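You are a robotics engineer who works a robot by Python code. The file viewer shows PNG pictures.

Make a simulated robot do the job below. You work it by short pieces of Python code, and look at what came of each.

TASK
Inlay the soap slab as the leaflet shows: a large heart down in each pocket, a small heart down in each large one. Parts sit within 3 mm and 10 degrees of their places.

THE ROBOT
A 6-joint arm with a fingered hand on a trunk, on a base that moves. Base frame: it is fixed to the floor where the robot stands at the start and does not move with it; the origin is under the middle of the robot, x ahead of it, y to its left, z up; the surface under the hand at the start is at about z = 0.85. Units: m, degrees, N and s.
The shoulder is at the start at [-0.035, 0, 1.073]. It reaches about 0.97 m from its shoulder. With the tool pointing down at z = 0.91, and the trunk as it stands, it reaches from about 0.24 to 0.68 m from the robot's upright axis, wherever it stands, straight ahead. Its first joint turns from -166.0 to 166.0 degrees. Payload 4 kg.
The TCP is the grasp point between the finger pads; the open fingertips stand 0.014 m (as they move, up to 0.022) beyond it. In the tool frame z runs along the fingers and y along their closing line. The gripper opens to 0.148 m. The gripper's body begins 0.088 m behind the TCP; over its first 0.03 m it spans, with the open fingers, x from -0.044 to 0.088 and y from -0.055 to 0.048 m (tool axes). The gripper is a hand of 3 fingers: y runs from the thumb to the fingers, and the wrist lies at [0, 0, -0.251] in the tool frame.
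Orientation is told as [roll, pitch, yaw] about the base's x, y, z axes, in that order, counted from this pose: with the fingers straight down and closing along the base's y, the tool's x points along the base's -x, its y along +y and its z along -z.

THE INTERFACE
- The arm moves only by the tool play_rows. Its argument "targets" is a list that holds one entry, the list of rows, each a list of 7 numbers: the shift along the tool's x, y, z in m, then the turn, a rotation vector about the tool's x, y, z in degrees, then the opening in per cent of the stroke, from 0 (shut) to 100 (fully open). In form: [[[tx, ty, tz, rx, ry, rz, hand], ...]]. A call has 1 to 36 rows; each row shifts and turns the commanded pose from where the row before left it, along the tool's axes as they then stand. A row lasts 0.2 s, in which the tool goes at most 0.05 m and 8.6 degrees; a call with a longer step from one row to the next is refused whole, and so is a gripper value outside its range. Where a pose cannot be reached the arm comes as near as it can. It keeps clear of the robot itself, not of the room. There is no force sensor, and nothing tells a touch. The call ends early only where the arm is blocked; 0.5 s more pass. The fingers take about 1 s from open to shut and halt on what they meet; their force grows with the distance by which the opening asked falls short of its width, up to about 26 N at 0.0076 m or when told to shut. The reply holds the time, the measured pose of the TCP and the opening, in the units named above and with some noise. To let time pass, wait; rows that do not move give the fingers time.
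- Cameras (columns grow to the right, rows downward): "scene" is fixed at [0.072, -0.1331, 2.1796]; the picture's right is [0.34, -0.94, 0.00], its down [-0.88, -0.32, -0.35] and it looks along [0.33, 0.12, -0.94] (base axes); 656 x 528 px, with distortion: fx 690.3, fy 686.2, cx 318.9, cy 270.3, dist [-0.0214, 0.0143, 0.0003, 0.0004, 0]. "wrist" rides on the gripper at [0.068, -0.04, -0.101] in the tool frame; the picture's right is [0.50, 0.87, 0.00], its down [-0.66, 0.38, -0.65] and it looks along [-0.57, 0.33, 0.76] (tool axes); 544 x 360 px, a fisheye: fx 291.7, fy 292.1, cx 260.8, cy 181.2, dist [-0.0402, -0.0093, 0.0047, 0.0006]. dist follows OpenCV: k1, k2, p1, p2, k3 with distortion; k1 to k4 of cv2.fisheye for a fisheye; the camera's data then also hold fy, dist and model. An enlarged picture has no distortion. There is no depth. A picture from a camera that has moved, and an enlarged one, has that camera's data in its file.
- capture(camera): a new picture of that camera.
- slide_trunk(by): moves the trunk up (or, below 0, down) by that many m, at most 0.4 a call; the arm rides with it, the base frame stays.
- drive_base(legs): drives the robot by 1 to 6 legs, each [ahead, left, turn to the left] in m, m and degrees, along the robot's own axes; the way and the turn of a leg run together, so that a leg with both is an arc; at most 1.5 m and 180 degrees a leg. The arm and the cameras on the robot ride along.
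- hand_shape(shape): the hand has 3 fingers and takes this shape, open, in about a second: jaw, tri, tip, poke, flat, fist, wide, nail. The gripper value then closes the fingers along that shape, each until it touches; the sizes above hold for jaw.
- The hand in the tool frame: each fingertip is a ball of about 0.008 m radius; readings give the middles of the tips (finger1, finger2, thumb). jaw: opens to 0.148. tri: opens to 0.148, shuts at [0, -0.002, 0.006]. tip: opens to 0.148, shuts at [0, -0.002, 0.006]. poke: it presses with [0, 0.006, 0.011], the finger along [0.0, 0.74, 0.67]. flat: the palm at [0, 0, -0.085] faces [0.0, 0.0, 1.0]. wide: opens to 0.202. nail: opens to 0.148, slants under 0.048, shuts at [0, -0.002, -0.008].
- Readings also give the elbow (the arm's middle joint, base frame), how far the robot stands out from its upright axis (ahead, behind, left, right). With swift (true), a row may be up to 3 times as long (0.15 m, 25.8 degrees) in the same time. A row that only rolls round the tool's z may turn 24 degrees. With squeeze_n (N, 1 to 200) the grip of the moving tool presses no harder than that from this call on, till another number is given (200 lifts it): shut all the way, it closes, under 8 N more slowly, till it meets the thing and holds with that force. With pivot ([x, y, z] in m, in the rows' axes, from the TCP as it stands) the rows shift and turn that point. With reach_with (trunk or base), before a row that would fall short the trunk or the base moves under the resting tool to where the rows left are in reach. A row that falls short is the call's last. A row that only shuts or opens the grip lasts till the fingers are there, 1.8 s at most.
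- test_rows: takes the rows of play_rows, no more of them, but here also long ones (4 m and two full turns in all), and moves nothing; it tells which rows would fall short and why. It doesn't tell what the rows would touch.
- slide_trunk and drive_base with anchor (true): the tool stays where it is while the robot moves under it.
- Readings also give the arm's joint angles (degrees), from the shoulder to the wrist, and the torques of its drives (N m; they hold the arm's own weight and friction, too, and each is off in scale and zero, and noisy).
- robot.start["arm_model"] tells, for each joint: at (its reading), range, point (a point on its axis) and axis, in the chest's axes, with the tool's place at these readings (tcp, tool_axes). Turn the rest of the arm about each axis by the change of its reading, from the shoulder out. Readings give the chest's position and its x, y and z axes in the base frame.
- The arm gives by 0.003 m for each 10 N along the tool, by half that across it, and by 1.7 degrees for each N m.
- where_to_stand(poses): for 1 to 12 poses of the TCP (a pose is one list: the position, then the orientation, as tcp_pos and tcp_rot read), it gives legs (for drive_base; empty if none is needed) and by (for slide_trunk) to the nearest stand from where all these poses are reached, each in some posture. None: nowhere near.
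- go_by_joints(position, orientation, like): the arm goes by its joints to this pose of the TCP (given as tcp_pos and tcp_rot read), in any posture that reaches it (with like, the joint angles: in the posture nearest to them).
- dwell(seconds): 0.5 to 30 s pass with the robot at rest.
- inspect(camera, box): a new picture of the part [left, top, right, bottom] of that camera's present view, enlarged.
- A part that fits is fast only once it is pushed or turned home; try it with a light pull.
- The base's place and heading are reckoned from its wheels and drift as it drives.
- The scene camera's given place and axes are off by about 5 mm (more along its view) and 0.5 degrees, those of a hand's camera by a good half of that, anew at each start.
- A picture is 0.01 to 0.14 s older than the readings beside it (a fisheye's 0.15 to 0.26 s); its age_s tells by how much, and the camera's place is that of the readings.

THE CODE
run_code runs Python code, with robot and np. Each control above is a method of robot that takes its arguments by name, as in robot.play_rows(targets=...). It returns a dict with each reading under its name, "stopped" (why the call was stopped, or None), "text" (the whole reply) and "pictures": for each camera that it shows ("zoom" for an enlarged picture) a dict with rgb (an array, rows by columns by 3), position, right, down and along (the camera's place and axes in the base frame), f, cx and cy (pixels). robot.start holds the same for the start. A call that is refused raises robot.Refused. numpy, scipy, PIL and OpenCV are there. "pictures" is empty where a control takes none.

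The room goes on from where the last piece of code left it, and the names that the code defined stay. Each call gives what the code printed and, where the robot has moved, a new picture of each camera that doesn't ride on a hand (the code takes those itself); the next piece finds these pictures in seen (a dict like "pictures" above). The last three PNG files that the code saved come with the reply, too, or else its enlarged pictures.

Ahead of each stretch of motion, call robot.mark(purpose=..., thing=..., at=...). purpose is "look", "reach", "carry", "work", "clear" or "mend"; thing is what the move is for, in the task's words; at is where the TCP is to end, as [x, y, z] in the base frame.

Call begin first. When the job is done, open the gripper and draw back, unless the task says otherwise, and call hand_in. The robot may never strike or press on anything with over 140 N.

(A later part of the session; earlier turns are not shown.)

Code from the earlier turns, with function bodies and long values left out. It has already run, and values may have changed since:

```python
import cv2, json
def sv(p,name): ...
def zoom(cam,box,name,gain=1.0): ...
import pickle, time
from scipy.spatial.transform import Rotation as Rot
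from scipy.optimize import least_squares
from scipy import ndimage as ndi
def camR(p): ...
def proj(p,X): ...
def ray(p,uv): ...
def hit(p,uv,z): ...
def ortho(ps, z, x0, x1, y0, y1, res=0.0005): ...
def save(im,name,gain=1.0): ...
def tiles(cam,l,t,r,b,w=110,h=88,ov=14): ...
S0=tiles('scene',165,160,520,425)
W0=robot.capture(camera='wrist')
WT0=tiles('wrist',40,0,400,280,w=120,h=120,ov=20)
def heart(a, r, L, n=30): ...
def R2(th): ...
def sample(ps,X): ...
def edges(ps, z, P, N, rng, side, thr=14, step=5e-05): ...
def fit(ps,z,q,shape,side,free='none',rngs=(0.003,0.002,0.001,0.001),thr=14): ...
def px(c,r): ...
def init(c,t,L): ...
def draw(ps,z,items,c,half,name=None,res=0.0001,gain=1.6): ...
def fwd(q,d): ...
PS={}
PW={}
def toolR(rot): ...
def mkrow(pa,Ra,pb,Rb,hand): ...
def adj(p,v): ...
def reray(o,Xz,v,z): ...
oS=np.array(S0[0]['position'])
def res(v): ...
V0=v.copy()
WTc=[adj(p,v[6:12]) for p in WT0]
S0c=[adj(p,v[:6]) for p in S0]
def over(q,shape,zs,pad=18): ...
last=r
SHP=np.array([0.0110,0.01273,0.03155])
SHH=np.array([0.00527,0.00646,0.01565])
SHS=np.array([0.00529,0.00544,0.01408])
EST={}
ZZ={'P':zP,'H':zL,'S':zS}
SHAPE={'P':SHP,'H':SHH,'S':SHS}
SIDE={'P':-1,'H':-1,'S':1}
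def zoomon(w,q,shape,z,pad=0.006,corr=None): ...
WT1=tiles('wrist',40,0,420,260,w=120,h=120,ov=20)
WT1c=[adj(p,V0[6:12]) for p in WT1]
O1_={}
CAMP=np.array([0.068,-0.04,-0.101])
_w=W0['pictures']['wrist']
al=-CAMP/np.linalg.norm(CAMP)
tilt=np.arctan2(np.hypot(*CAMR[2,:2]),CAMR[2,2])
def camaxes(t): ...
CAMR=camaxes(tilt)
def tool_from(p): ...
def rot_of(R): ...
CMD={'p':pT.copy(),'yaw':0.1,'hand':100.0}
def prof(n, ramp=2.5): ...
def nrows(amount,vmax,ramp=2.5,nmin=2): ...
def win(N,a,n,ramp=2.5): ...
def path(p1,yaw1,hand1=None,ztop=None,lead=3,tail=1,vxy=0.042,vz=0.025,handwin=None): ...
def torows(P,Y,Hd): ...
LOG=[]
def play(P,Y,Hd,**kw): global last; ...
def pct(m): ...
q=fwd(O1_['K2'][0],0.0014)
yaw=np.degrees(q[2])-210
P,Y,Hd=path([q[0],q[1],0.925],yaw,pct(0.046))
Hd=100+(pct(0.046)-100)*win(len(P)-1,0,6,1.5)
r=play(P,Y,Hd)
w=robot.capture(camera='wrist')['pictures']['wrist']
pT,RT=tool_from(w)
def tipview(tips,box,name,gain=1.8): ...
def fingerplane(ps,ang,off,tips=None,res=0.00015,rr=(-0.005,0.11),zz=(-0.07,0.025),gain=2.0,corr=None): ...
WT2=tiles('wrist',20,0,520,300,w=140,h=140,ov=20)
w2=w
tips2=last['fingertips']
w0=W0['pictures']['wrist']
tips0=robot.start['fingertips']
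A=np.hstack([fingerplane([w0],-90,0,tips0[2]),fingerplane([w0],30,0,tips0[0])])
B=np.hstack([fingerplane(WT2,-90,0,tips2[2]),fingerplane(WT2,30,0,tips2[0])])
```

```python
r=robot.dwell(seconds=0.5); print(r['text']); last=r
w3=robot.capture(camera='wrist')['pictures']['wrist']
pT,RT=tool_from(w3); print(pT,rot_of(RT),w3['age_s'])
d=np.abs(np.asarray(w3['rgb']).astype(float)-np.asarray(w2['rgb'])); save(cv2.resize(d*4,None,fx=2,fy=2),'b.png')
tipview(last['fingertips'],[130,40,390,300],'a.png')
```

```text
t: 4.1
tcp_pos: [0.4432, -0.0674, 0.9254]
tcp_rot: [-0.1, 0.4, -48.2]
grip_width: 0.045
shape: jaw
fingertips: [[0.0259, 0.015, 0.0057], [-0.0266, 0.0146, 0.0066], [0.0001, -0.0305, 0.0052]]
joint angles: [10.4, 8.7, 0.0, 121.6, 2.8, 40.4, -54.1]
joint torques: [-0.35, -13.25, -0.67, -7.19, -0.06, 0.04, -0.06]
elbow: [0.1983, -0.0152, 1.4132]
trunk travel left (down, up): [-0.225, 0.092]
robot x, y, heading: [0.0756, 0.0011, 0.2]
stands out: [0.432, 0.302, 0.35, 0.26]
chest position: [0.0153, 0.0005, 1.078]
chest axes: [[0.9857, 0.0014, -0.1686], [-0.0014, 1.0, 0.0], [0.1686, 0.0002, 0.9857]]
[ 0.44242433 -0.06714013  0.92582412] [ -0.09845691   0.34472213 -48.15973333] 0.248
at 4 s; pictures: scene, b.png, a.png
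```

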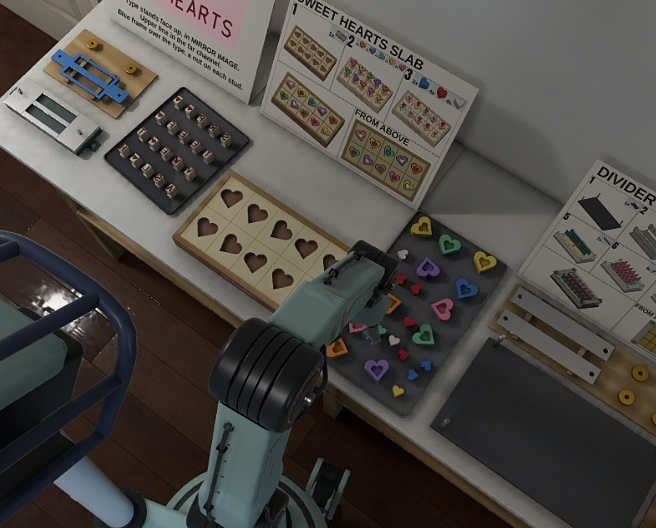

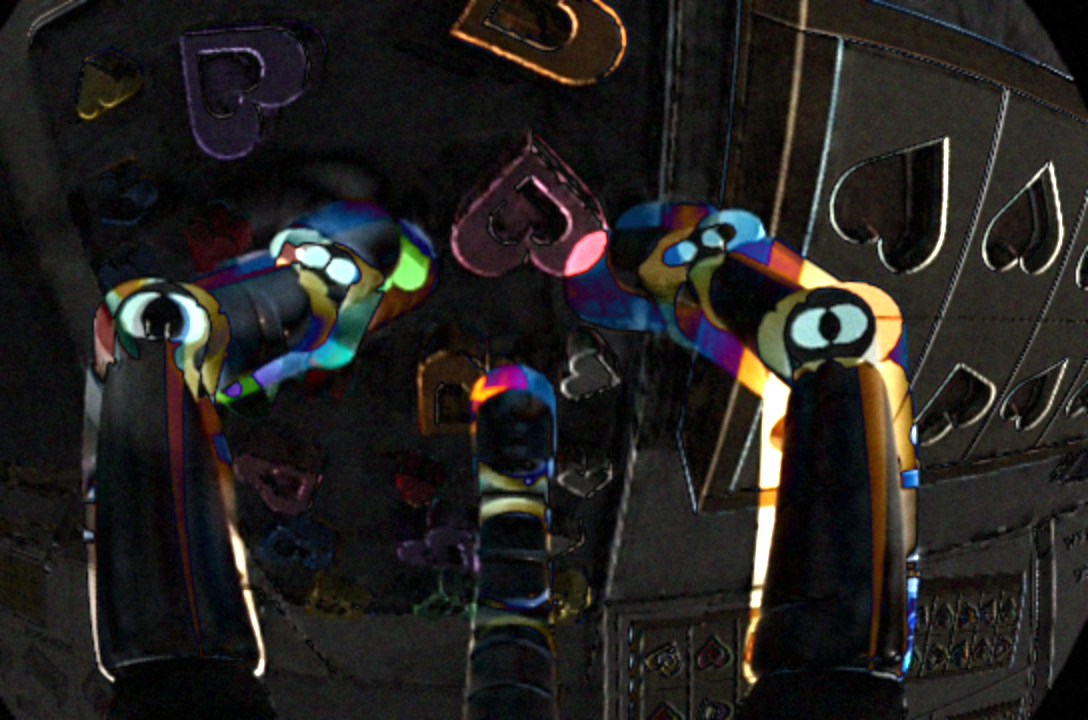

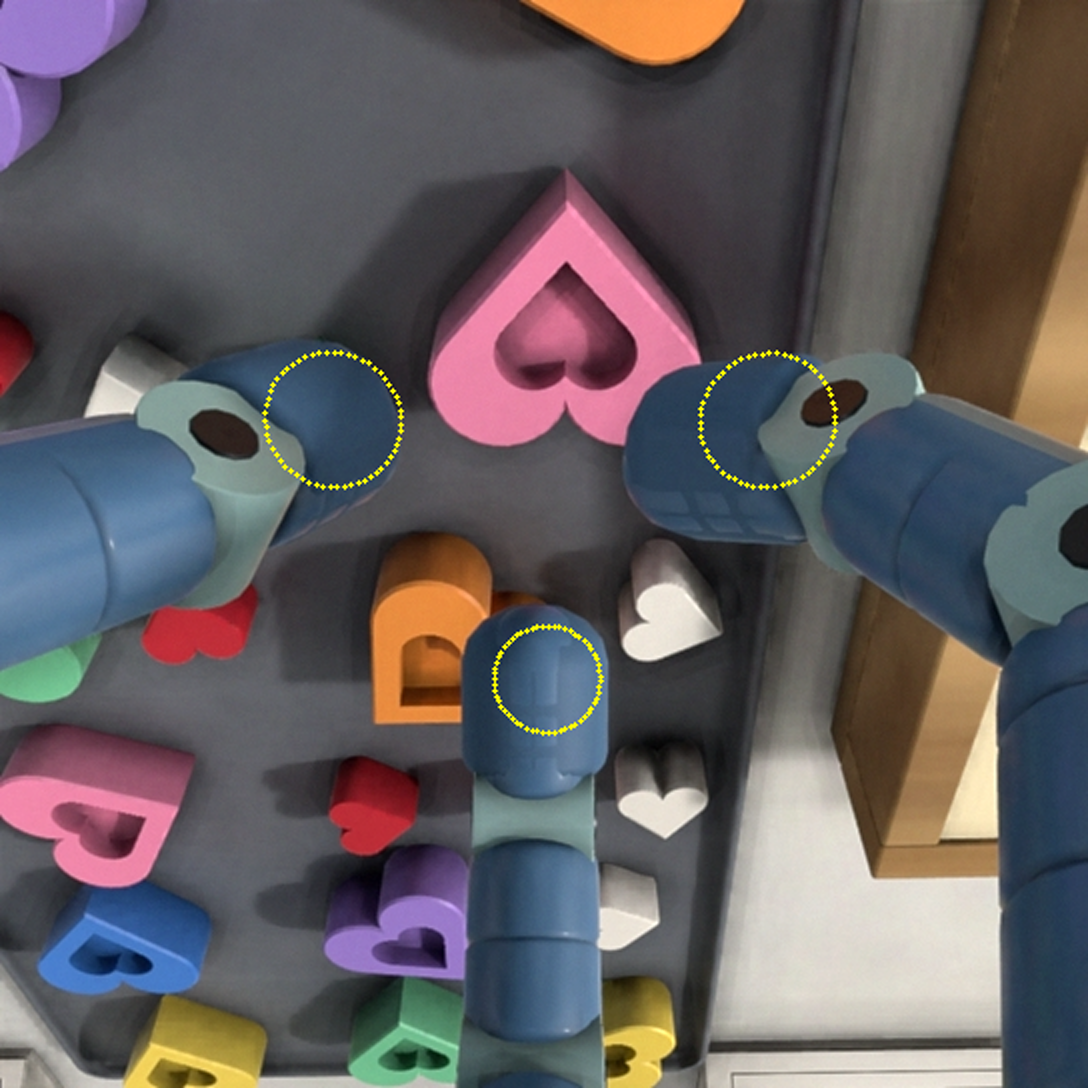

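```python
# hand-eye correction HE: shift (tool axes) and small rotation (tool axes) of the camera
HE=np.r_[toolR([0,0,0]).T@V0[6:9],toolR([0,0,0]).T@V0[9:12]]
def corr(p,he=None,dv=None):
    he=HE if he is None else he
    pT,RT=tool_from(p); q={k:x for k,x in p.items()}
    if dv is not None: pT=pT+dv[:3]; RT=Rot.from_rotvec(dv[3:]).as_matrix()@RT
    q['position']=pT+RT@(CAMP+he[:3]); A=CAMR@Rot.from_rotvec(he[3:]).as_matrix().T@RT.T
    q['right'],q['down'],q['along']=A; return q
def kp(q,shape):
    a,r,L=shape; return np.array([[-0.5*r,a+0.8*r],[-0.5*r,-a-0.8*r],[0.85*L,0]])@R2(q[2]).T+q[:2]
VIEWS=[]
def addview(pic,kind,sig):
    pT,RT=tool_from(pic); VIEWS.append(dict(pT=pT,RT=RT,obs={},kind=kind,sig=np.array(sig))); return VIEWS[-1]
def addobs(V,k,pc,q,sh,z,s):
    X=np.c_[kp(q,sh),np.full(3,z)]; d=(X-pc['position'])@camR(pc).T; V['obs'][k]=(d/np.linalg.norm(d,axis=1,keepdims=True),s)
SIGV=[0.0004]*3+[np.radians(0.06)]*3
V=addview(WT0[0],'w',[0.002,0.002,0.0005]+[np.radians(0.07)]*2+[np.radians(0.2)])
for k,(t,q0) in EST.items():
    q,sh,e,n,E=fit(WTc,ZZ[t],q0,SHAPE[t],SIDE[t],'scale',rngs=(0.0015,0.001,0.001),thr=10)
    if n>=78 and abs(sh[0]/SHAPE[t][0]-1)<0.04: addobs(V,k,WTc[0],q,sh,ZZ[t],0.3e-3 if t=='S' else 0.12e-3)
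V=addview(WT1[0],'w',SIGV)
for k,(q,sh,e,n) in O1_.items():
    t=EST[k][0]
    if n>=74: addobs(V,k,WT1c[0],q,sh,ZZ[t],0.3e-3 if t=='S' else 0.12e-3)
# scene view
VS=dict(obs={})
for k,(t,q0) in EST.items():
    if t=='P' and k not in PS: continue
    q,sh,e,n,E=fit(S0c,ZZ[t],q0,SHAPE[t],SIDE[t],'scale',rngs=(0.0015,0.001,0.001),thr=10)
    if n>=68: addobs(VS,k,S0c[0],q,sh,ZZ[t],0.25e-3 if t=='S' else 0.1e-3)
VSv=V0[:6].copy()
def observe(keys,show=None,nmin=70,add=True,rngs=(0.003,0.002,0.001,0.0007,0.0007)):
    w=robot.capture(camera='wrist')['pictures']['wrist']; out={}; ims=[]
    V=addview(w,'w',SIGV) if add else None
    for k in keys:
        t,q0=EST[k]; p=zoomon(w,q0,SHAPE[t],ZZ[t],corr=corr)
        if p is None: continue
        pc=corr(p)
        q,sh,e,n,E=fit([pc],ZZ[t],q0,SHAPE[t],SIDE[t],'scale',rngs=rngs,thr=10)
        ok=n>=nmin and abs(sh[0]/SHAPE[t][0]-1)<0.06
        print('  ',k,np.round((q-q0)[:2]*1e3,2),round(np.degrees(q[2]-q0[2]),2),'s',round(sh[0]/SHAPE[t][0],3),round(e,3),n,'' if ok else 'X')
        if ok:
            out[k]=(q,sh,pc)
            if add: addobs(V,k,pc,q,sh,ZZ[t],0.25e-3 if t=='S' else 0.1e-3)
        if show: ims.append(cv2.resize(draw([pc],ZZ[t],[(q,sh)],fwd(q,SHAPE[t][2]*0.3)[:2],SHAPE[t][2]*1.1,res=SHAPE[t][2]*2.2/300),(300,300)))
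    if show and ims:
        while len(ims)%4: ims.append(ims[0]*0)
        save(np.vstack([np.hstack(ims[i:i+4]) for i in range(0,len(ims),4)]),show)
    return w,out
w,out=observe(['K2','P2','O1','O2','N5','N4','F4','F5','sW3','sR4','sy','sB2','sB1','sR3','sW2','sR2'],show='a.png')
def ba(verbose=True):
    global HE,VSv,SHP,SHH,SHS
    keys=sorted({k for V in VIEWS+[VS] for k in V['obs']}); ki={k:i for i,k in enumerate(keys)}; T='PHS'
    nv=len(VIEWS)
    x0=np.r_[HE,VSv,[ZZ[t] for t in T],np.zeros(3),np.concatenate([V.get('dv',np.zeros(6)) for V in VIEWS]),np.concatenate([EST[k][1] for k in keys])]
    RS=camR(S0[0])
    def res(x):
        he=x[:6];vs=x[6:12];zz=dict(zip(T,x[12:15]));sc=dict(zip(T,1+x[15:18]));dv=x[18:18+6*nv].reshape(-1,6);Q=x[18+6*nv:].reshape(-1,3)
        KP={k:kp(Q[ki[k]],SHAPE[EST[k][0]]*sc[EST[k][0]]) for k in keys}
        r=[he[:3]/0.0027,he[3:]/np.radians(0.27),vs[:3]/[0.005,0.005,0.008],vs[3:]/np.radians(0.5)]
        Rh=CAMR@Rot.from_rotvec(he[3:]).as_matrix().T
        for i,V in enumerate(VIEWS+[VS]):
            if i<nv:
                RT=Rot.from_rotvec(dv[i,3:]).as_matrix()@V['RT']; o=V['pT']+dv[i,:3]+RT@(CAMP+he[:3]); A=Rh@RT.T; r.append(dv[i]/V['sig'])
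            else: o=oS+vs[:3]; A=RS@Rot.from_rotvec(vs[3:]).as_matrix().T
            for k,(d,s) in V['obs'].items():
                D=d@A; X=o+D*((zz[EST[k][0]]-o[2])/D[:,2])[:,None]; r.append(((X[:,:2]-KP[k])/s).ravel())
        return np.concatenate(r)
    s=least_squares(res,x0,x_scale=1e-3,loss='soft_l1',f_scale=2,max_nfev=15); x=s.x
    sd=np.sqrt(np.diag(np.linalg.inv(s.jac.T@s.jac)))
    HE=x[:6].copy(); VSv=x[6:12].copy()
    for i,t in enumerate(T): ZZ[t]=x[12+i]; SHAPE[t]=SHAPE[t]*(1+x[15+i])
    for i,V in enumerate(VIEWS): V['dv']=x[18+6*i:24+6*i].copy()
    for k in keys: EST[k]=(EST[k][0],x[18+6*nv+3*ki[k]:21+6*nv+3*ki[k]].copy())
    print('HE',np.round(HE[:3]*1e3,2),np.round(np.degrees(HE[3:]),2),'sd',np.round(sd[:3]*1e3,2),np.round(np.degrees(sd[3:6]),2))
    print('Z',np.round(x[12:15],4),np.round(sd[12:15]*1e3,2),'scale',np.round(x[15:18],4),'rms',np.sqrt(np.mean(s.fun**2)))
    if verbose:
        for V in VIEWS: print('  dv',np.round(V['dv'][:3]*1e3,2),np.round(np.degrees(V['dv'][3:]),2),len(V['obs']))
t0=time.time(); ba(); print(time.time()-t0, SHAPE, EST['K2'])
```

```text
K2 [-1.86  1.36] 0.06 s 1.005 0.012 90 
   P2 [-2.09  1.24] -0.0 s 1.007 0.01 90 
   O1 [1.3  2.68] 0.06 s 1.229 9 11 X
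   N5 [-1.83  1.7 ] -0.03 s 1.006 0.03 90 
   N4 [-1.69  2.04] -0.2 s 1.006 0.038 90 
   F4 [-1.5   1.83] -0.1 s 1.006 0.03 90 
   F5 [8.84 2.98] -28.75 s 1.408 0.058 10 X
   sW3 [-1.7   1.52] 0.16 s 0.997 0.024 80 
   sR4 [-2.28  1.12] -0.37 s 0.953 0.118 70 
   sy [-2.36  1.1 ] -0.15 s 1.011 0.043 88 
   sB2 [-2.22  1.04] -0.63 s 1.004 0.083 77 
   sB1 [-2.23  1.08] -0.18 s 0.996 0.033 74 
   sR3 [-2.04  1.33] -0.02 s 1.013 0.074 69 X
   sW2 [-1.73  1.58] -0.0 s 0.995 0.018 79 
   sR2 [-1.87  1.45] 0.04 s 0.996 0.032 83 
HE [-0.44  1.86 -0.28] [0.2  0.03 0.  ] sd [0.84 1.04 2.59] [0.05 0.05 0.23]
Z [0.898  0.8761 0.8731] [2.78 2.8  2.8 ] scale [-0.0016 -0.003  -0.0004] rms 0.42633200697794293
  dv [ 0.05 -0.71 -0.39] [-0.03  0.09 -0.05] 25
  dv [-1.06  0.03  0.76] [ 0.06 -0.06  0.07] 26
  dv [ 0.59 -0.52 -0.33] [-0.03  0.03 -0.06] 12
4.136386871337891 {'P': array([0.01098186, 0.01270901, 0.03149798]), 'H': array([0.0052541 , 0.0064405 , 0.01560277]), 'S': array([0.00528809, 0.00543804, 0.01407492])} ('H', array([ 0.44340312, -0.06441554,  2.82591067]))
at 4 s; pictures: a.png
```

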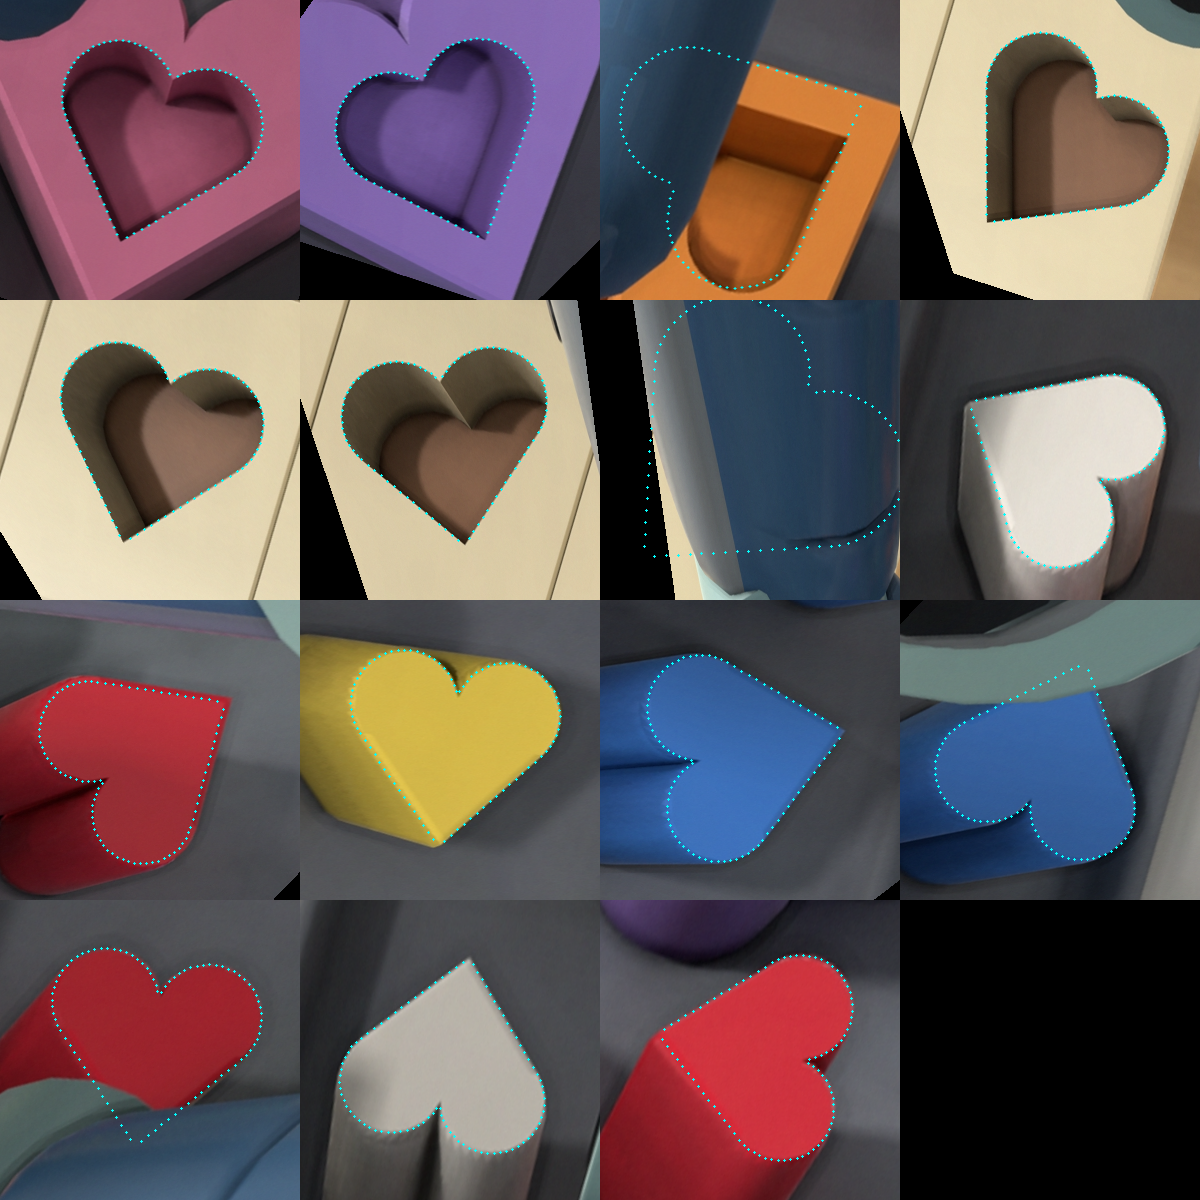

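```python
def tipcrop(pics,X,half=0.025,n=420,gain=2.0,dzs=(0,)):
    pc=[corr(p) for p in pics]; pT,RT=tool_from(pics[0]); Xw=RT@X+pT; o=pc[0]['position']
    d=Xw-o; d/=np.linalg.norm(d); a=np.cross([0,0,-1.],d); a/=np.linalg.norm(a); b=np.cross(d,a)
    g=np.linspace(-half,half,n); C,ok=sample(pc,Xw+g[None,:,None]*a+g[:,None,None]*b)
    im=np.clip(C*gain,0,255).astype(np.uint8).copy(); cv2.circle(im,(n//2,n//2),int(0.008/(2*half)*n),(255,255,0),1); return im
WT3=tiles('wrist',130,40,390,300,w=140,h=140,ov=20)
A=np.hstack([tipcrop([w0],np.array(t)) for t in tips0]); B=np.hstack([tipcrop(WT3,np.array(t)) for t in (tips2[0],tips2[1],last['fingertips'][2])])
save(np.vstack([A,B]),'a.png')
def outline(k):
    t,q=EST[k]
    if t=='H': P,_=heart(0.011,0.0118,0.030,60); q=fwd(q,-0.0059)
    elif t=='S': P,_=heart(0.0053,0.0056,0.0143,60)
    else: P,_=heart(*SHAPE['P'])
    return P@R2(q[2]).T+q[:2]
def clear(k,rho,others):
    t,q=EST[k]; c=fwd(q,0.0014 if t=='H' else 0.00325); out=[]
    for a in (180,60,-60):
        e=np.array([np.cos(q[2]+np.radians(a)),np.sin(q[2]+np.radians(a))]); x=c[:2]+rho*e
        d=[(np.linalg.norm(outline(j)-x,axis=1).min(),j) for j in others if j!=k]; out.append((round(min(d)[0]*1e3,1),min(d)[1]))
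    return out
Ls=[k for k in EST if EST[k][0]=='H']; Ss=[k for k in EST if EST[k][0]=='S']
for k in Ls: print(k,np.round(EST[k][1][:2],4),round(np.degrees(EST[k][1][2]),1),clear(k,0.0305,Ls+Ss))
for k in Ss: print(k,np.round(EST[k][1][:2],4),round(np.degrees(EST[k][1][2]),1),clear(k,0.022,['B']+Ss))
for k in PW: print(k,np.round(EST[k][1][:2],4),round(np.degrees(EST[k][1][2]),1))
```

```text
Y1 [ 0.6839 -0.1247] -115.6 [(np.float64(69.6), 'G1'), (np.float64(26.1), 'G1'), (np.float64(34.4), 'sW1')]
G1 [ 0.6639 -0.1856] 167.8 [(np.float64(49.1), 'Y1'), (np.float64(36.7), 'Y2'), (np.float64(22.9), 'Y1')]
Y2 [ 0.6522 -0.2634] 173.4 [(np.float64(58.7), 'G1'), (np.float64(45.7), 'B'), (np.float64(35.5), 'G1')]
P1 [ 0.6002 -0.1601] 22.4 [(np.float64(18.7), 'sR2'), (np.float64(18.4), 'sW1'), (np.float64(16.2), 'G1')]
B [ 0.5823 -0.2436] 163.2 [(np.float64(21.0), 'Y2'), (np.float64(38.1), 'K1'), (np.float64(22.9), 'K1')]
K1 [ 0.5283 -0.2126] 92.4 [(np.float64(30.8), 'B'), (np.float64(14.7), 'G2'), (np.float64(35.6), 'sR2')]
O1 [ 0.5045 -0.1093] -65.2 [(np.float64(17.4), 'sW3'), (np.float64(15.5), 'sR1'), (np.float64(12.2), 'sR3')]
G2 [ 0.4625 -0.1946] -112.5 [(np.float64(3.6), 'sR3'), (np.float64(25.2), 'K1'), (np.float64(19.2), 'sB1')]
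K2 [ 0.4434 -0.0644] 161.9 [(np.float64(28.2), 'sW3'), (np.float64(27.6), 'sg'), (np.float64(28.7), 'O2')]
O2 [ 0.3841 -0.0415] -92.9 [(np.float64(57.1), 'K2'), (np.float64(11.8), 'K2'), (np.float64(48.9), 'P2')]
P2 [ 0.3696 -0.1282] -158.7 [(np.float64(34.6), 'sW4'), (np.float64(17.2), 'sy'), (np.float64(58.1), 'sy')]
sW1 [ 0.6139 -0.1062] 83.3 [(np.float64(39.9), 'sR1'), (np.float64(20.2), 'sW2'), (np.float64(57.7), 'sW2')]
sW2 [ 0.5649 -0.0783] -11.6 [(np.float64(29.3), 'sW3'), (np.float64(43.8), 'sW1'), (np.float64(11.3), 'sR1')]
sR1 [ 0.5613 -0.1185] 75.6 [(np.float64(3.8), 'sR2'), (np.float64(18.4), 'sW2'), (np.float64(19.9), 'sW1')]
sR2 [ 0.5511 -0.1528] 79.6 [(np.float64(49.1), 'sR1'), (np.float64(22.3), 'sR1'), (np.float64(17.6), 'sR1')]
sW3 [ 0.5077 -0.0654] 59.1 [(np.float64(48.9), 'sg'), (np.float64(68.0), 'sW2'), (np.float64(30.5), 'sW2')]
sR3 [ 0.4828 -0.1581] 171.0 [(np.float64(39.9), 'sR2'), (np.float64(34.8), 'sW4'), (np.float64(26.9), 'sg')]
sg [ 0.4481 -0.1113] 164.2 [(np.float64(28.9), 'sW4'), (np.float64(8.2), 'sW4'), (np.float64(41.8), 'sW4')]
sW4 [ 0.4372 -0.1417] 171.2 [(np.float64(17.4), 'sR3'), (np.float64(1.1), 'sR4'), (np.float64(14.1), 'sg')]
sR4 [ 0.4129 -0.1647] -57.0 [(np.float64(22.7), 'sW4'), (np.float64(13.8), 'sW4'), (np.float64(13.1), 'sB2')]
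sB1 [ 0.4067 -0.214 ] -21.8 [(np.float64(4.4), 'sB2'), (np.float64(26.1), 'sR4'), (np.float64(41.8), 'sB2')]
sB2 [ 0.3814 -0.1928] -78.2 [(np.float64(25.9), 'sy'), (np.float64(2.8), 'sB1'), (np.float64(28.4), 'sy')]
sy [ 0.3454 -0.1786] -187.0 [(np.float64(12.2), 'sB2'), (np.float64(41.7), 'sB2'), (np.float64(50.2), 'sB2')]
F1 [0.6106 0.2674] -171.3
F2 [0.5926 0.2027] 163.7
F3 [0.5731 0.1385] 138.7
F4 [0.5572 0.0839] -171.3
F5 [0.5392 0.0192] 163.8
N1 [0.5301 0.2874] 163.7
N2 [0.5106 0.2231] 138.7
N3 [0.4947 0.1686] -171.3
N4 [0.4767 0.1038] 163.7
N5 [0.4572 0.0394] 138.7
at 4 s; pictures: a.png
```

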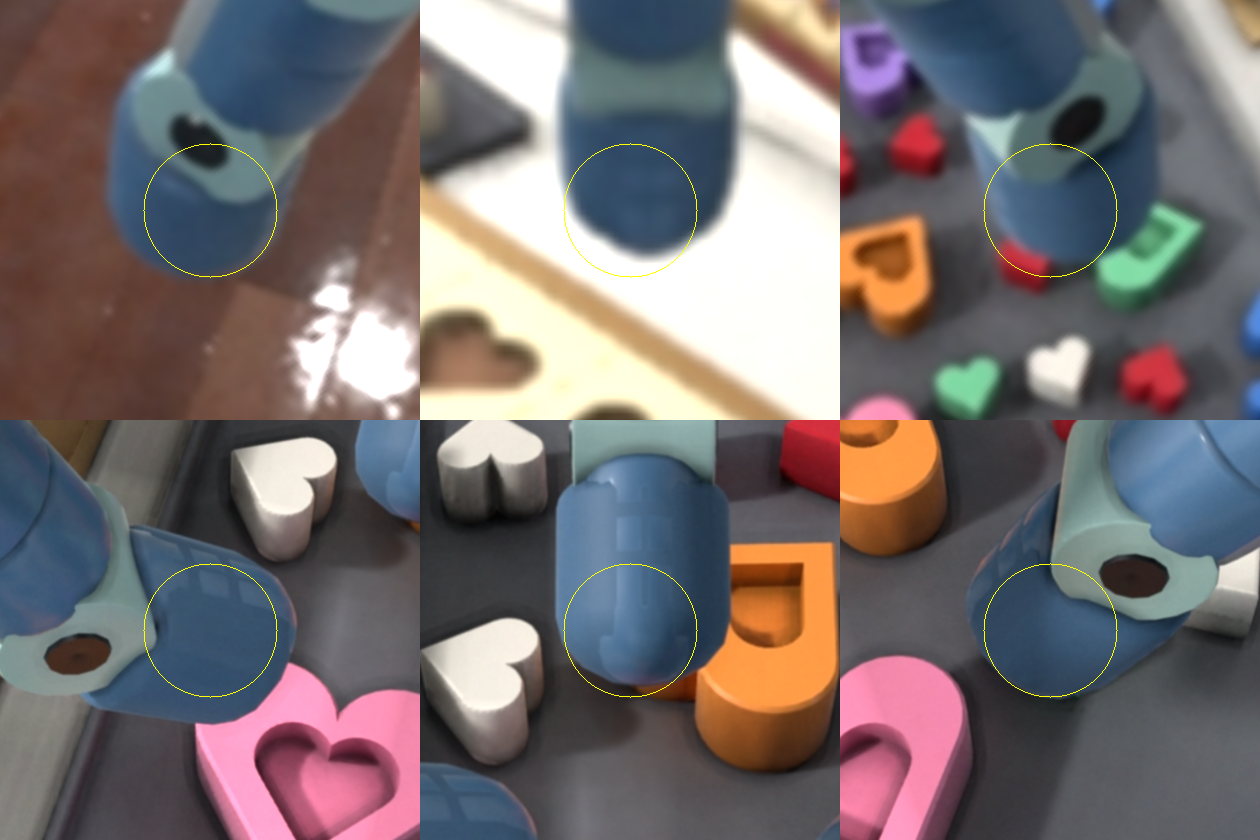

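```python
def locate(k,rngs=(0.003,0.002,0.001,0.0007,0.0007)):
    w=robot.capture(camera='wrist')['pictures']['wrist']; t,q0=EST[k]
    pc=corr(zoomon(w,q0,SHAPE[t],ZZ[t],corr=corr))
    q,sh,e,n,E=fit([pc],ZZ[t],q0,SHAPE[t],SIDE[t],'scale',rngs=rngs,thr=10)
    s=sh[0]/SHAPE[t][0]; o=pc['position']; X=o+(np.r_[q[:2],ZZ[t]]-o)/s
    return X,q[2],n,s,w
X,th,n,s_,w=locate('K2'); pT,RT=tool_from(w); print(X,np.degrees(th),n,s_,pT)
tgt=np.r_[fwd(np.r_[X[:2],th],0.0014)[:2],X[2]+0.0015]
p1=CMD['p']+tgt-pT; yaw1=CMD['yaw']+(np.degrees(th)-210-rot_of(RT)[2])
print(tgt,p1,yaw1)
P,Y,Hd=path(p1,yaw1,vxy=0.018)
robot.mark(purpose='reach',thing='large pink heart',at=[float(v) for v in tgt])
r=play(P,Y,Hd); print(r['fingertips'])
def hold(n,hand=None):
    h=CMD['hand'] if hand is None else hand
    return np.tile(CMD['p'],(n+1,1)),np.full(n+1,CMD['yaw']),np.r_[CMD['hand'],np.full(n,h)]
def shot(name,gain=1.5):
    w=robot.capture(camera='wrist')['pictures']['wrist']; save(cv2.resize(np.asarray(w['rgb']),None,fx=2,fy=2,interpolation=cv2.INTER_CUBIC),name,gain); return w
tipview(last['fingertips'],[170,60,350,240],'a.png')
```

```text
[ 0.44265048 -0.06382491  0.87694323] 162.04343147335922 90 1.0054364263572533 [ 0.44242433 -0.06714013  0.92582412]
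[ 0.44131867 -0.0633933   0.87844323] [ 0.44007588 -0.06296277  0.87761911] -47.99015385802309
t 5.5 rows 6 stopped None cmd [ 0.4401 -0.063   0.8776] -48.0 tcp [0.4404, -0.0641, 0.8777] [-0.1, 0.4, -48.2] grip 0.0454
[[0.0276, 0.0148, 0.0058], [-0.0275, 0.016, 0.0061], [0.0004, -0.031, 0.006]]
at 6 s; pictures: scene, a.png
```

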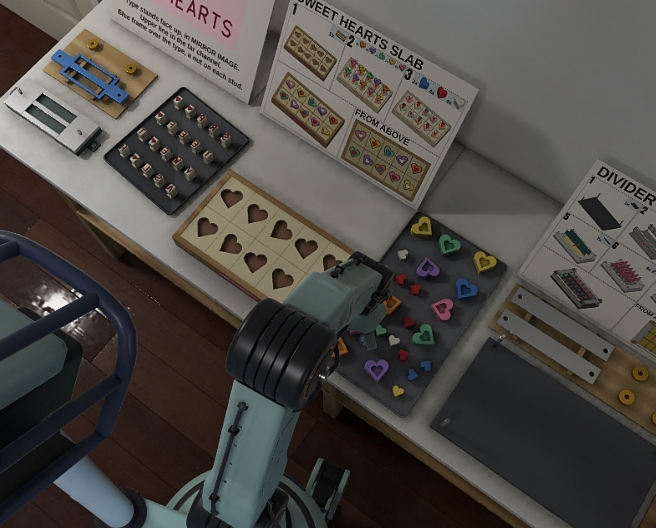

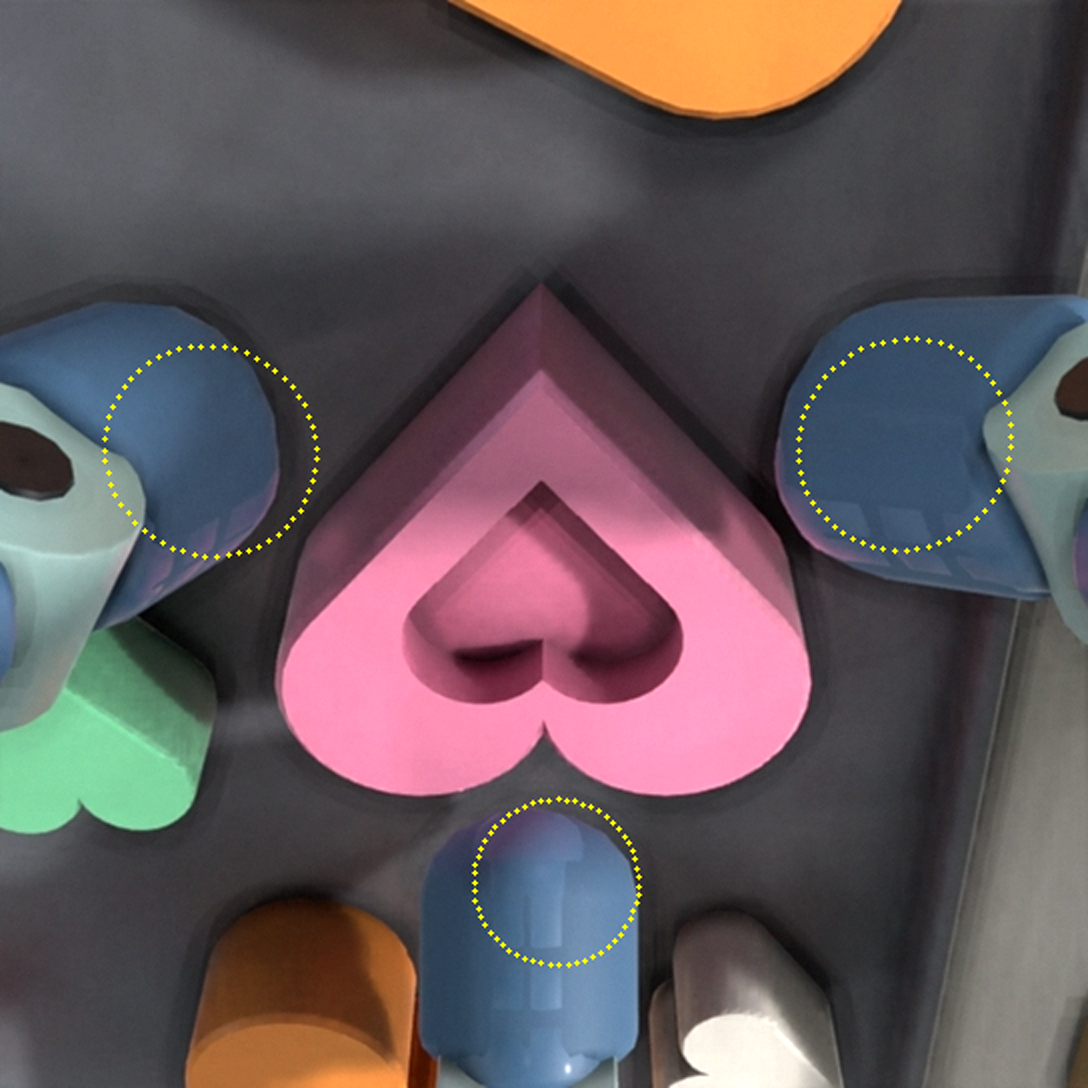

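```python
r=play(*hold(1,0.0),squeeze_n=8); print(r['text'])
tipview(last['fingertips'],[170,60,350,240],'a.png')
```

```text
t 7.1 rows 1 stopped None cmd [ 0.4401 -0.063   0.8776] -48.0 tcp [0.4405, -0.0642, 0.8779] [-0.1, 0.4, -48.2] grip 0.0267
t: 7.1
tcp_pos: [0.4405, -0.0642, 0.8779]
tcp_rot: [-0.1, 0.4, -48.2]
grip_width: 0.0267
shape: jaw
fingertips: [[0.0194, 0.0121, 0.0049], [-0.0203, 0.0115, 0.006], [-0.0002, -0.0177, 0.0056]]
joint angles: [9.6, 14.2, 0.0, 123.7, 3.1, 32.8, -53.9]
joint torques: [-0.22, -14.0, -0.44, -6.29, -0.05, 0.06, -0.08]
elbow: [0.2298, -0.0242, 1.3986]
joints allow a turn about the tool's z of: [220.0, -120.0]
trunk travel left (down, up): [-0.225, 0.092]
robot x, y, heading: [0.0756, 0.0011, 0.2]
stands out: [0.427, 0.302, 0.35, 0.26]
chest position: [0.0153, 0.0005, 1.078]
chest axes: [[0.9857, 0.0014, -0.1686], [-0.0014, 1.0, 0.0], [0.1686, 0.0002, 0.9857]]
at 7 s; pictures: scene, a.png
```

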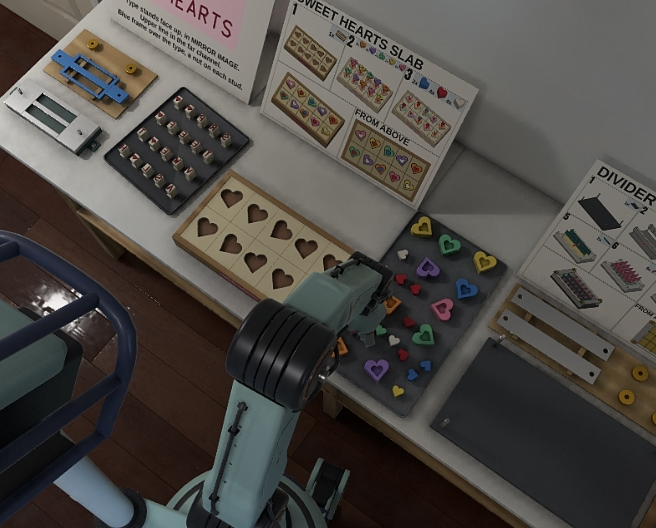

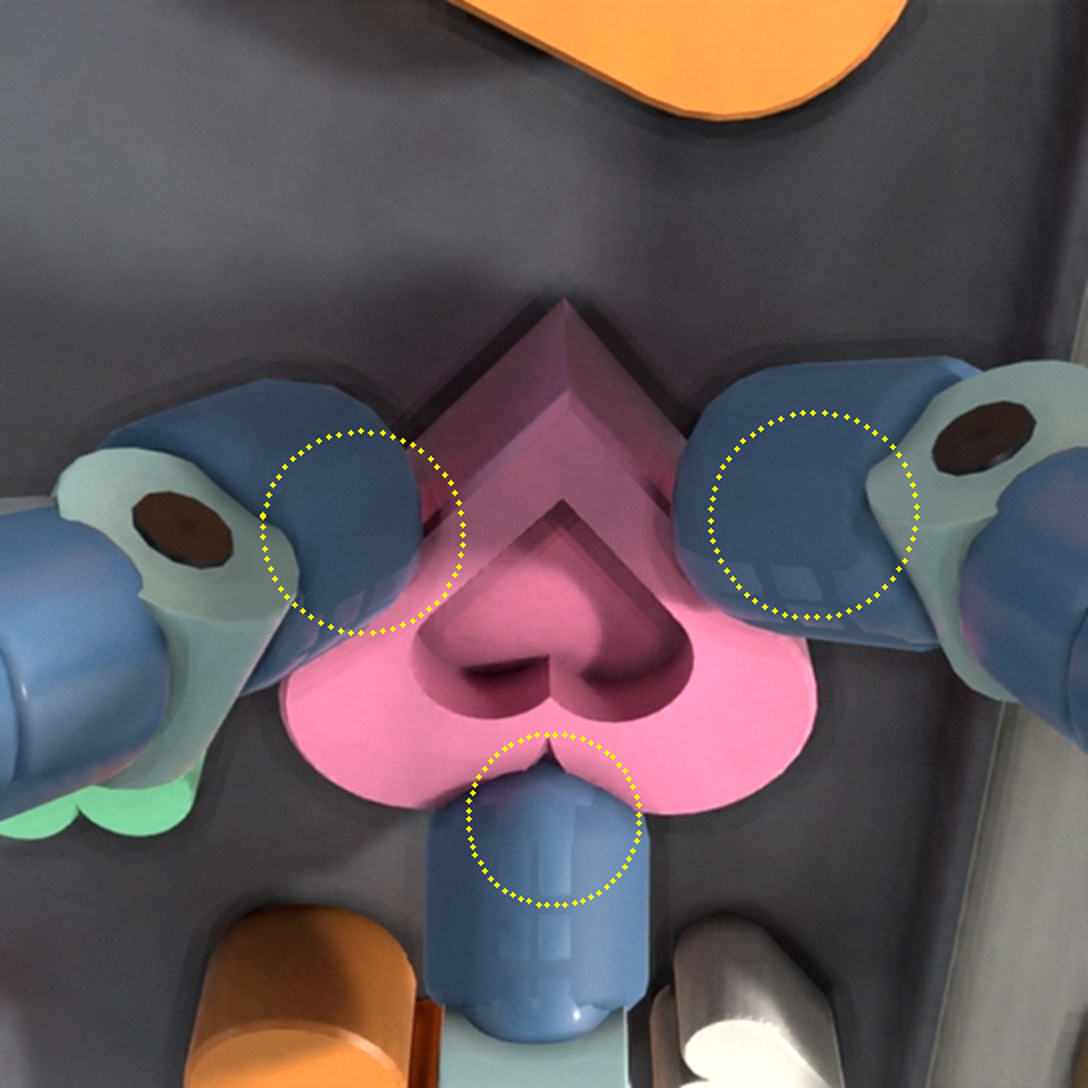

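```python
def edges3(ps,P,N,rng,side,thr=10,step=0.00003):
    s=np.arange(-rng,rng+1e-9,step); X=P[:,None,:]+side*N[:,None,:]*s[None,:,None]
    C,ok=sample(ps,X); E=[];I=[]
    G=np.linalg.norm(ndi.gaussian_filter1d(C,2.5,axis=1,order=1),axis=2)
    for i in range(len(P)):
        if not ok[i].all(): continue
        c0=C[i,:4].mean(0); d=np.linalg.norm(C[i]-c0,axis=1); g=G[i]
        k=np.argmax(d>thr)
        if d[k]<=thr: continue
        j=k
        while j+1<len(g) and g[j+1]>g[j]: j+=1
        while j>0 and g[j-1]>g[j]: j-=1
        if j<=1 or j>=len(g)-2: continue
        dd=0.5*(g[j-1]-g[j+1])/(g[j-1]-2*g[j]+g[j+1]-1e-12)
        E.append(P[i]+side*N[i]*(s[j]+dd*step)); I.append(i)
    return np.array(E),np.array(I,int)
def fit6(pc,X,R,shape,side,rngs=(0.002,0.001,0.0006,0.0004,0.0004),tiltsd=3.0,zsd=0.003,thr=10,mask=None):
    X=np.array(X,float); R=np.array(R); P,N=heart(*shape,n=50); o=pc['position']; z0=X[2]
    if mask is not None: m=mask(P,N); P=P[m]; N=N[m]
    P3=np.c_[P,np.zeros(len(P))]; N3=np.c_[N,np.zeros(len(P))]
    for rng in rngs:
        E,I=edges3([pc],P3@R.T+X,N3@R.T,rng,side,thr); D=E-o
        fs=max(0.04,rng*120)
        def res(v):
            Rn=Rot.from_rotvec(v[3:]*1e-2).as_matrix()@R; Xn=X+v[:3]*1e-3; n=Rn[:,2]
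            H=o+D*(((Xn-o)@n)/(D@n))[:,None]; h=(H-Xn)@Rn
            return np.r_[((h[:,:2]-P[I])*N[I]).sum(1)*1e3, fs*np.degrees(n[:2])/tiltsd, fs*(Xn[2]-z0)/zsd]
        s=least_squares(res,np.zeros(6),loss='cauchy',f_scale=fs)
        R=Rot.from_rotvec(s.x[3:]*1e-2).as_matrix()@R; X=X+s.x[:3]*1e-3
    f=np.abs(s.fun[:-3]); return X,R,float(np.median(f)),float((f<0.15).sum()/len(P))
def Rz(th): return Rot.from_euler('z',th).as_matrix()
def head(R): return np.arctan2(R[1,0],R[0,0])
def show3(pc,items,name=None,gain=1.6,up=1):
    im=np.clip(np.asarray(pc['rgb'])*gain,0,255).astype(np.uint8).copy()
    if up!=1: im=cv2.resize(im,None,fx=up,fy=up,interpolation=cv2.INTER_CUBIC)
    for X,R,shape,col in items:
        P,_=heart(*shape)
        for x,y in (proj(pc,np.c_[P,np.zeros(len(P))]@R.T+X)+0.5)*up-0.5: cv2.circle(im,(int(round(x)),int(round(y))),1,col,-1)
    if name: save(im,name)
    return im
def inhand(t,G,**kw):
    # G=(position,rotation) of the feature in the tool frame
    w=robot.capture(camera='wrist')['pictures']['wrist']; pT,RT=tool_from(w)
    X=pT+RT@G[0]; R=RT@G[1]
    pc=corr(zoomon(w,np.r_[X[:2],head(R)],SHAPE[t],X[2],corr=corr))
    X,R,e,f=fit6(pc,X,R,SHAPE[t],SIDE[t],**kw)
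    G2=(RT.T@(X-pT),RT.T@R)
    print('inhand',np.round(G2[0]*1e3,2),'head',round(np.degrees(head(R)),2),'tilt',np.round(np.degrees(R[:2,2]),2),'z',round(X[2],4),'err',round(e,3),'frac',round(f,2))
    return G2,X,R,pc
w=robot.capture(camera='wrist')['pictures']['wrist']; pT,RT=tool_from(w)
G=(RT.T@(X-pT),RT.T@Rz(th))
G,Xh,Rh,pc=inhand('H',G,rngs=(0.003,0.002,0.001,0.0006,0.0004))
a=show3(pc,[(Xh,Rh,SHAPE['H'],(0,255,255))])
def goal(G,q,zfeat,RT):
    # tool position and yaw change that put the held feature at q with its top at zfeat
    dyaw=(q[2]-head(RT@G[1])+np.pi)%(2*np.pi)-np.pi; Rn=Rz(dyaw)@RT
    return np.r_[q[:2],zfeat]-Rn@G[0],np.degrees(dyaw)
qh=fwd(EST['N4'][1],0.0059)
tgt,dy=goal(G,qh,ZZ['P']+0.018+0.012,RT); print(tgt,dy)
P,Y,Hd=path(CMD['p']+tgt-pT,CMD['yaw']+dy,ztop=0.945,lead=3,tail=1,vz=0.028)
def rest(P,Y,Hd,n=1): return np.vstack([P]+[P[-1:]]*n),np.r_[Y,[Y[-1]]*n],np.r_[Hd,[Hd[-1]]*n]
P,Y,Hd=rest(P,Y,Hd,1)
print(np.round(np.c_[P,Y],4).tolist())
robot.mark(purpose='carry',thing='large pink heart',at=[float(tgt[0]),float(tgt[1]),float(tgt[2]-0.017)])
r=play(P,Y,Hd); print(r['fingertips'])
G,Xh,Rh,pc=inhand('H',G)
b=show3(pc,[(Xh,Rh,SHAPE['H'],(0,255,255))]); save(np.hstack([a,b]),'a.png')
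w=shot('b.png')
```

```text
inhand [-1.75  1.84  1.9 ] head 159.02 tilt [0.12 1.02] z 0.877 err 0.01 frac 0.98
[0.46850873 0.10532405 0.92993032] 4.7000199757419505
[[0.4401, -0.063, 0.8776, -47.9902], [0.4401, -0.063, 0.8842, -47.9902], [0.4401, -0.063, 0.9122, -47.9902], [0.4401, -0.063, 0.9393, -47.9902], [0.4409, -0.0581, 0.945, -47.854], [0.4448, -0.0334, 0.945, -47.1663], [0.4507, 0.0037, 0.945, -46.1363], [0.4567, 0.0412, 0.945, -45.0918], [0.4625, 0.078, 0.9434, -44.0668], [0.4663, 0.1017, 0.9366, -43.4082], [0.467, 0.1059, 0.93, -43.2901], [0.467, 0.1059, 0.9286, -43.2901], [0.467, 0.1059, 0.9286, -43.2901]]
t 9.6 rows 12 stopped None cmd [0.467  0.1059 0.9286] -43.3 tcp [0.467, 0.1062, 0.9286] [-0.1, 0.1, -43.5] grip 0.0273
[[0.0179, 0.011, 0.0046], [-0.0203, 0.0115, 0.006], [0.0, -0.0199, 0.0053]]
inhand [-1.97  1.57  1.69] head 163.0 tilt [0.72 1.98] z 0.9263 err 0.009 frac 1.0
at 10 s; pictures: scene, a.png, b.png
```

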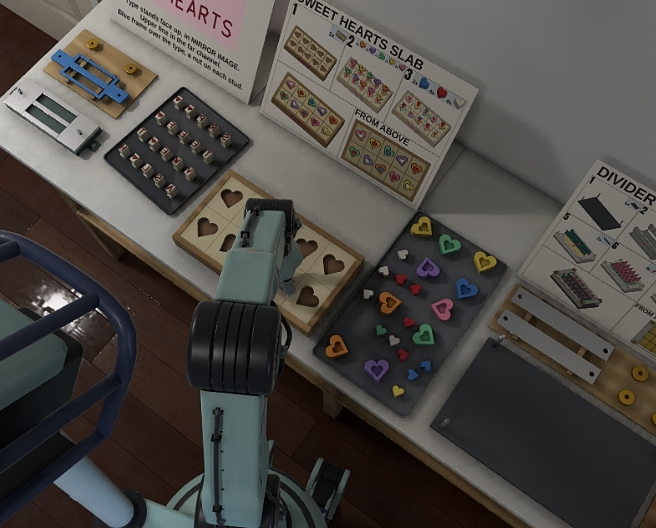

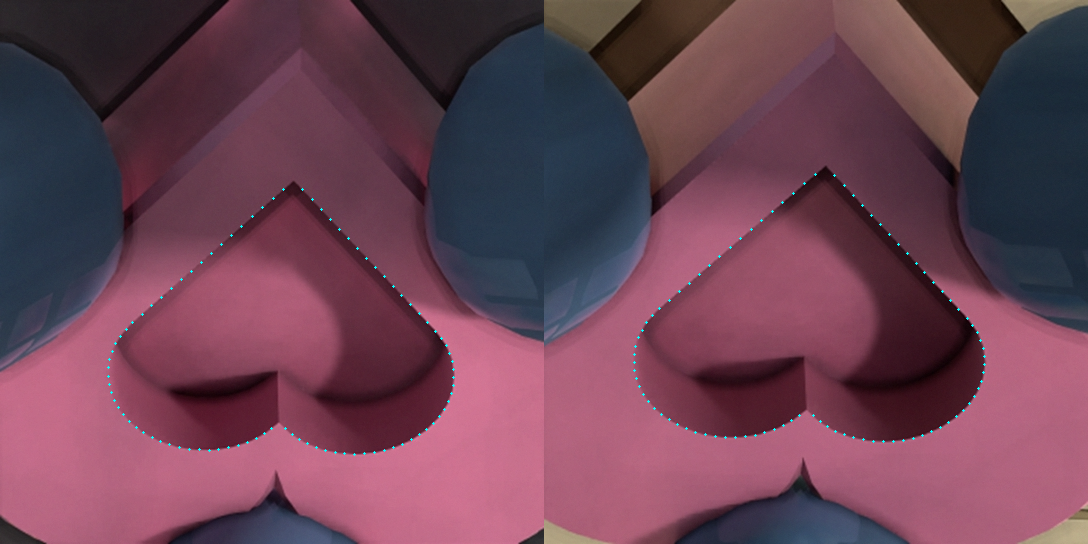

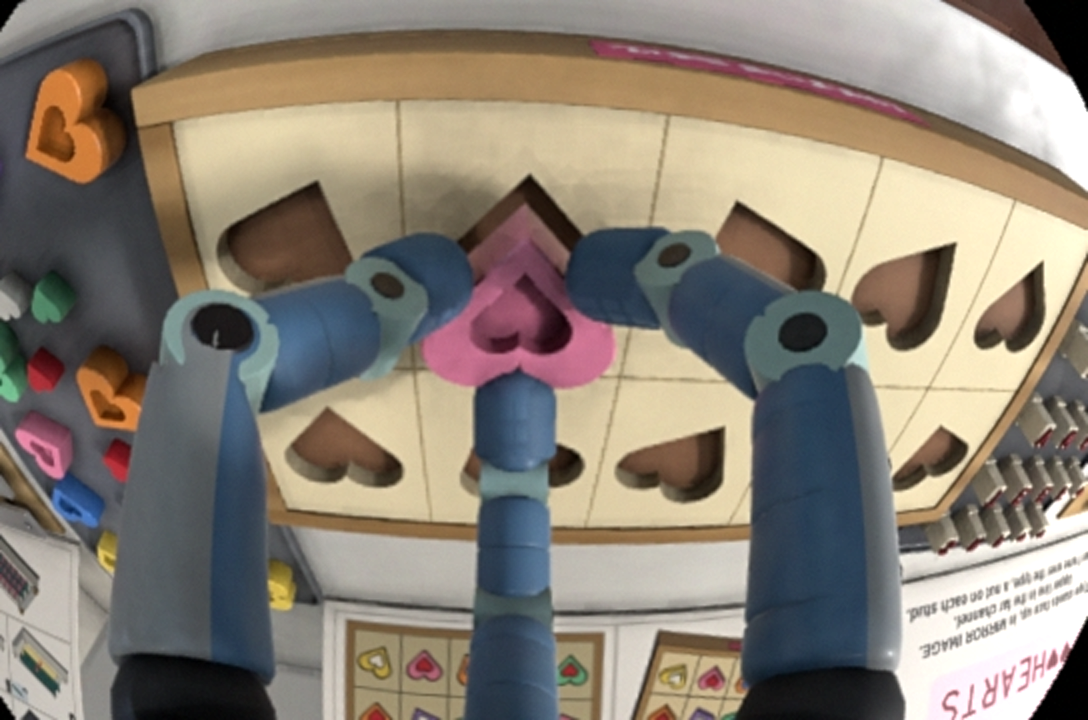

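```python
def register(keys,rngs=(0.0025,0.0012,0.0006,0.0004),show=None,dv0=None):
    w=robot.capture(camera='wrist')['pictures']['wrist']; pT,RT=tool_from(w)
    Z={}
    for k in keys:
        t,q=EST[k]; p=zoomon(w,q,SHAPE[t],ZZ[t],corr=corr)
        if p is not None: Z[k]=p
    dv=np.zeros(6) if dv0 is None else dv0.copy(); sig=np.array([0.002]*3+[np.radians(0.15)]*2+[np.radians(0.3)])
    for rng in rngs:
        Ds=[];Ps=[];Ns=[];ks=[]
        for k,p in Z.items():
            t,q=EST[k]; pc=corr(p,dv=dv); P,N=heart(*SHAPE[t],n=40); R=R2(q[2])
            P3=np.c_[P@R.T+q[:2],np.full(len(P),ZZ[t])]; N3=np.c_[N@R.T,np.zeros(len(P))]
            E,I=edges3([pc],P3,N3,rng,SIDE[t],thr=14); p['imf']=pc.get('imf',None) if pc.get('imf',None) is not None else cv2.GaussianBlur(np.asarray(p['rgb']).astype(np.float32),(0,0),0.7)
            if len(I)==0: continue
            Ds.append((E-pc['position'])@camR(pc).T); Ps.append(P3[I]); Ns.append(N3[I]); ks+=[k]*len(I)
        D=np.vstack(Ds);P=np.vstack(Ps);N=np.vstack(Ns); fs=max(0.05,rng*120)
        def res(v):
            pc=corr(w,dv=v*1e-3); o=pc['position']; d=D@camR(pc); H=o+d*((P[:,2]-o[2])/d[:,2])[:,None]
            return np.r_[((H-P)*N).sum(1)*1e3, fs*v*1e-3/sig]
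        s=least_squares(res,dv*1e3,loss='cauchy',f_scale=fs); dv=s.x*1e-3
    f=s.fun[:-6]; ks=np.array(ks)
    print('reg dv',np.round(dv[:3]*1e3,2),np.round(np.degrees(dv[3:]),2),{k:(int((np.abs(f[ks==k])<0.15).sum()),round(float(np.median(np.abs(f[ks==k]))),2)) for k in Z if (ks==k).any()})
    if show:
        ims=[cv2.resize(show3(corr(p,dv=dv),[(np.r_[EST[k][1][:2],ZZ[EST[k][0]]],Rz(EST[k][1][2]),SHAPE[EST[k][0]],(0,255,255))],gain=1.3),(360,360)) for k,p in Z.items()]
        while len(ims)%4: ims.append(ims[0]*0)
        save(np.vstack([np.hstack(ims[i:i+4]) for i in range(0,len(ims),4)]),show)
    return dv,w,Z
w,out=observe(['O2','N5','N3','N2','N1','F5','F3','F1','sg'],nmin=60)
ba()
dv,w,Z=register(['N4','N5','N3','N2','F5','F4','F3'],show='a.png')
```

```text
O2 [-16.76   7.1 ] -0.08 s 2.861 9 3 X
   N5 [1.62 0.62] 0.05 s 1.099 0.018 31 X
   N3 [-1.2  -1.14] 10.98 s 1.116 0.167 12 X
   N2 [-1.46  0.54] 0.06 s 0.991 0.018 81 
   N1 [-1.59 -0.13] 0.0 s 0.992 0.021 90 
   F5 [-2.08  3.19] -0.03 s 0.988 0.016 90 
   F3 [-2.35  1.56] -0.05 s 0.99 0.021 90 
   F1 [-2.4   0.27] -0.03 s 0.992 0.021 79 
   sg [-0.76  4.68] -0.17 s 0.979 0.024 89 
HE [-0.41  3.92  0.  ] [0.23 0.02 0.  ] sd [0.67 0.67 2.57] [0.04 0.04 0.15]
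Z [0.8962 0.8743 0.8712] [2.71 2.73 2.73] scale [0.0046 0.0038 0.0033] rms 0.43465636163040416
  dv [ 0.73 -0.6  -0.62] [-0.    0.09 -0.04] 25
  dv [-0.08  0.14  0.54] [ 0.09 -0.06  0.07] 26
  dv [ 0.18  0.22 -1.28] [-0.01  0.02 -0.06] 12
  dv [-0.05 -0.34  0.79] [-0.05  0.04 -0.  ] 6
reg dv [-0.01 -0.35  0.86] [-0.06  0.1  -0.  ] {'N4': (33, 0.01), 'N5': (60, 0.03), 'N3': (46, 0.04), 'N2': (108, 0.03), 'F5': (120, 0.03), 'F4': (62, 0.06), 'F3': (120, 0.03)}
at 10 s; pictures: a.png
```

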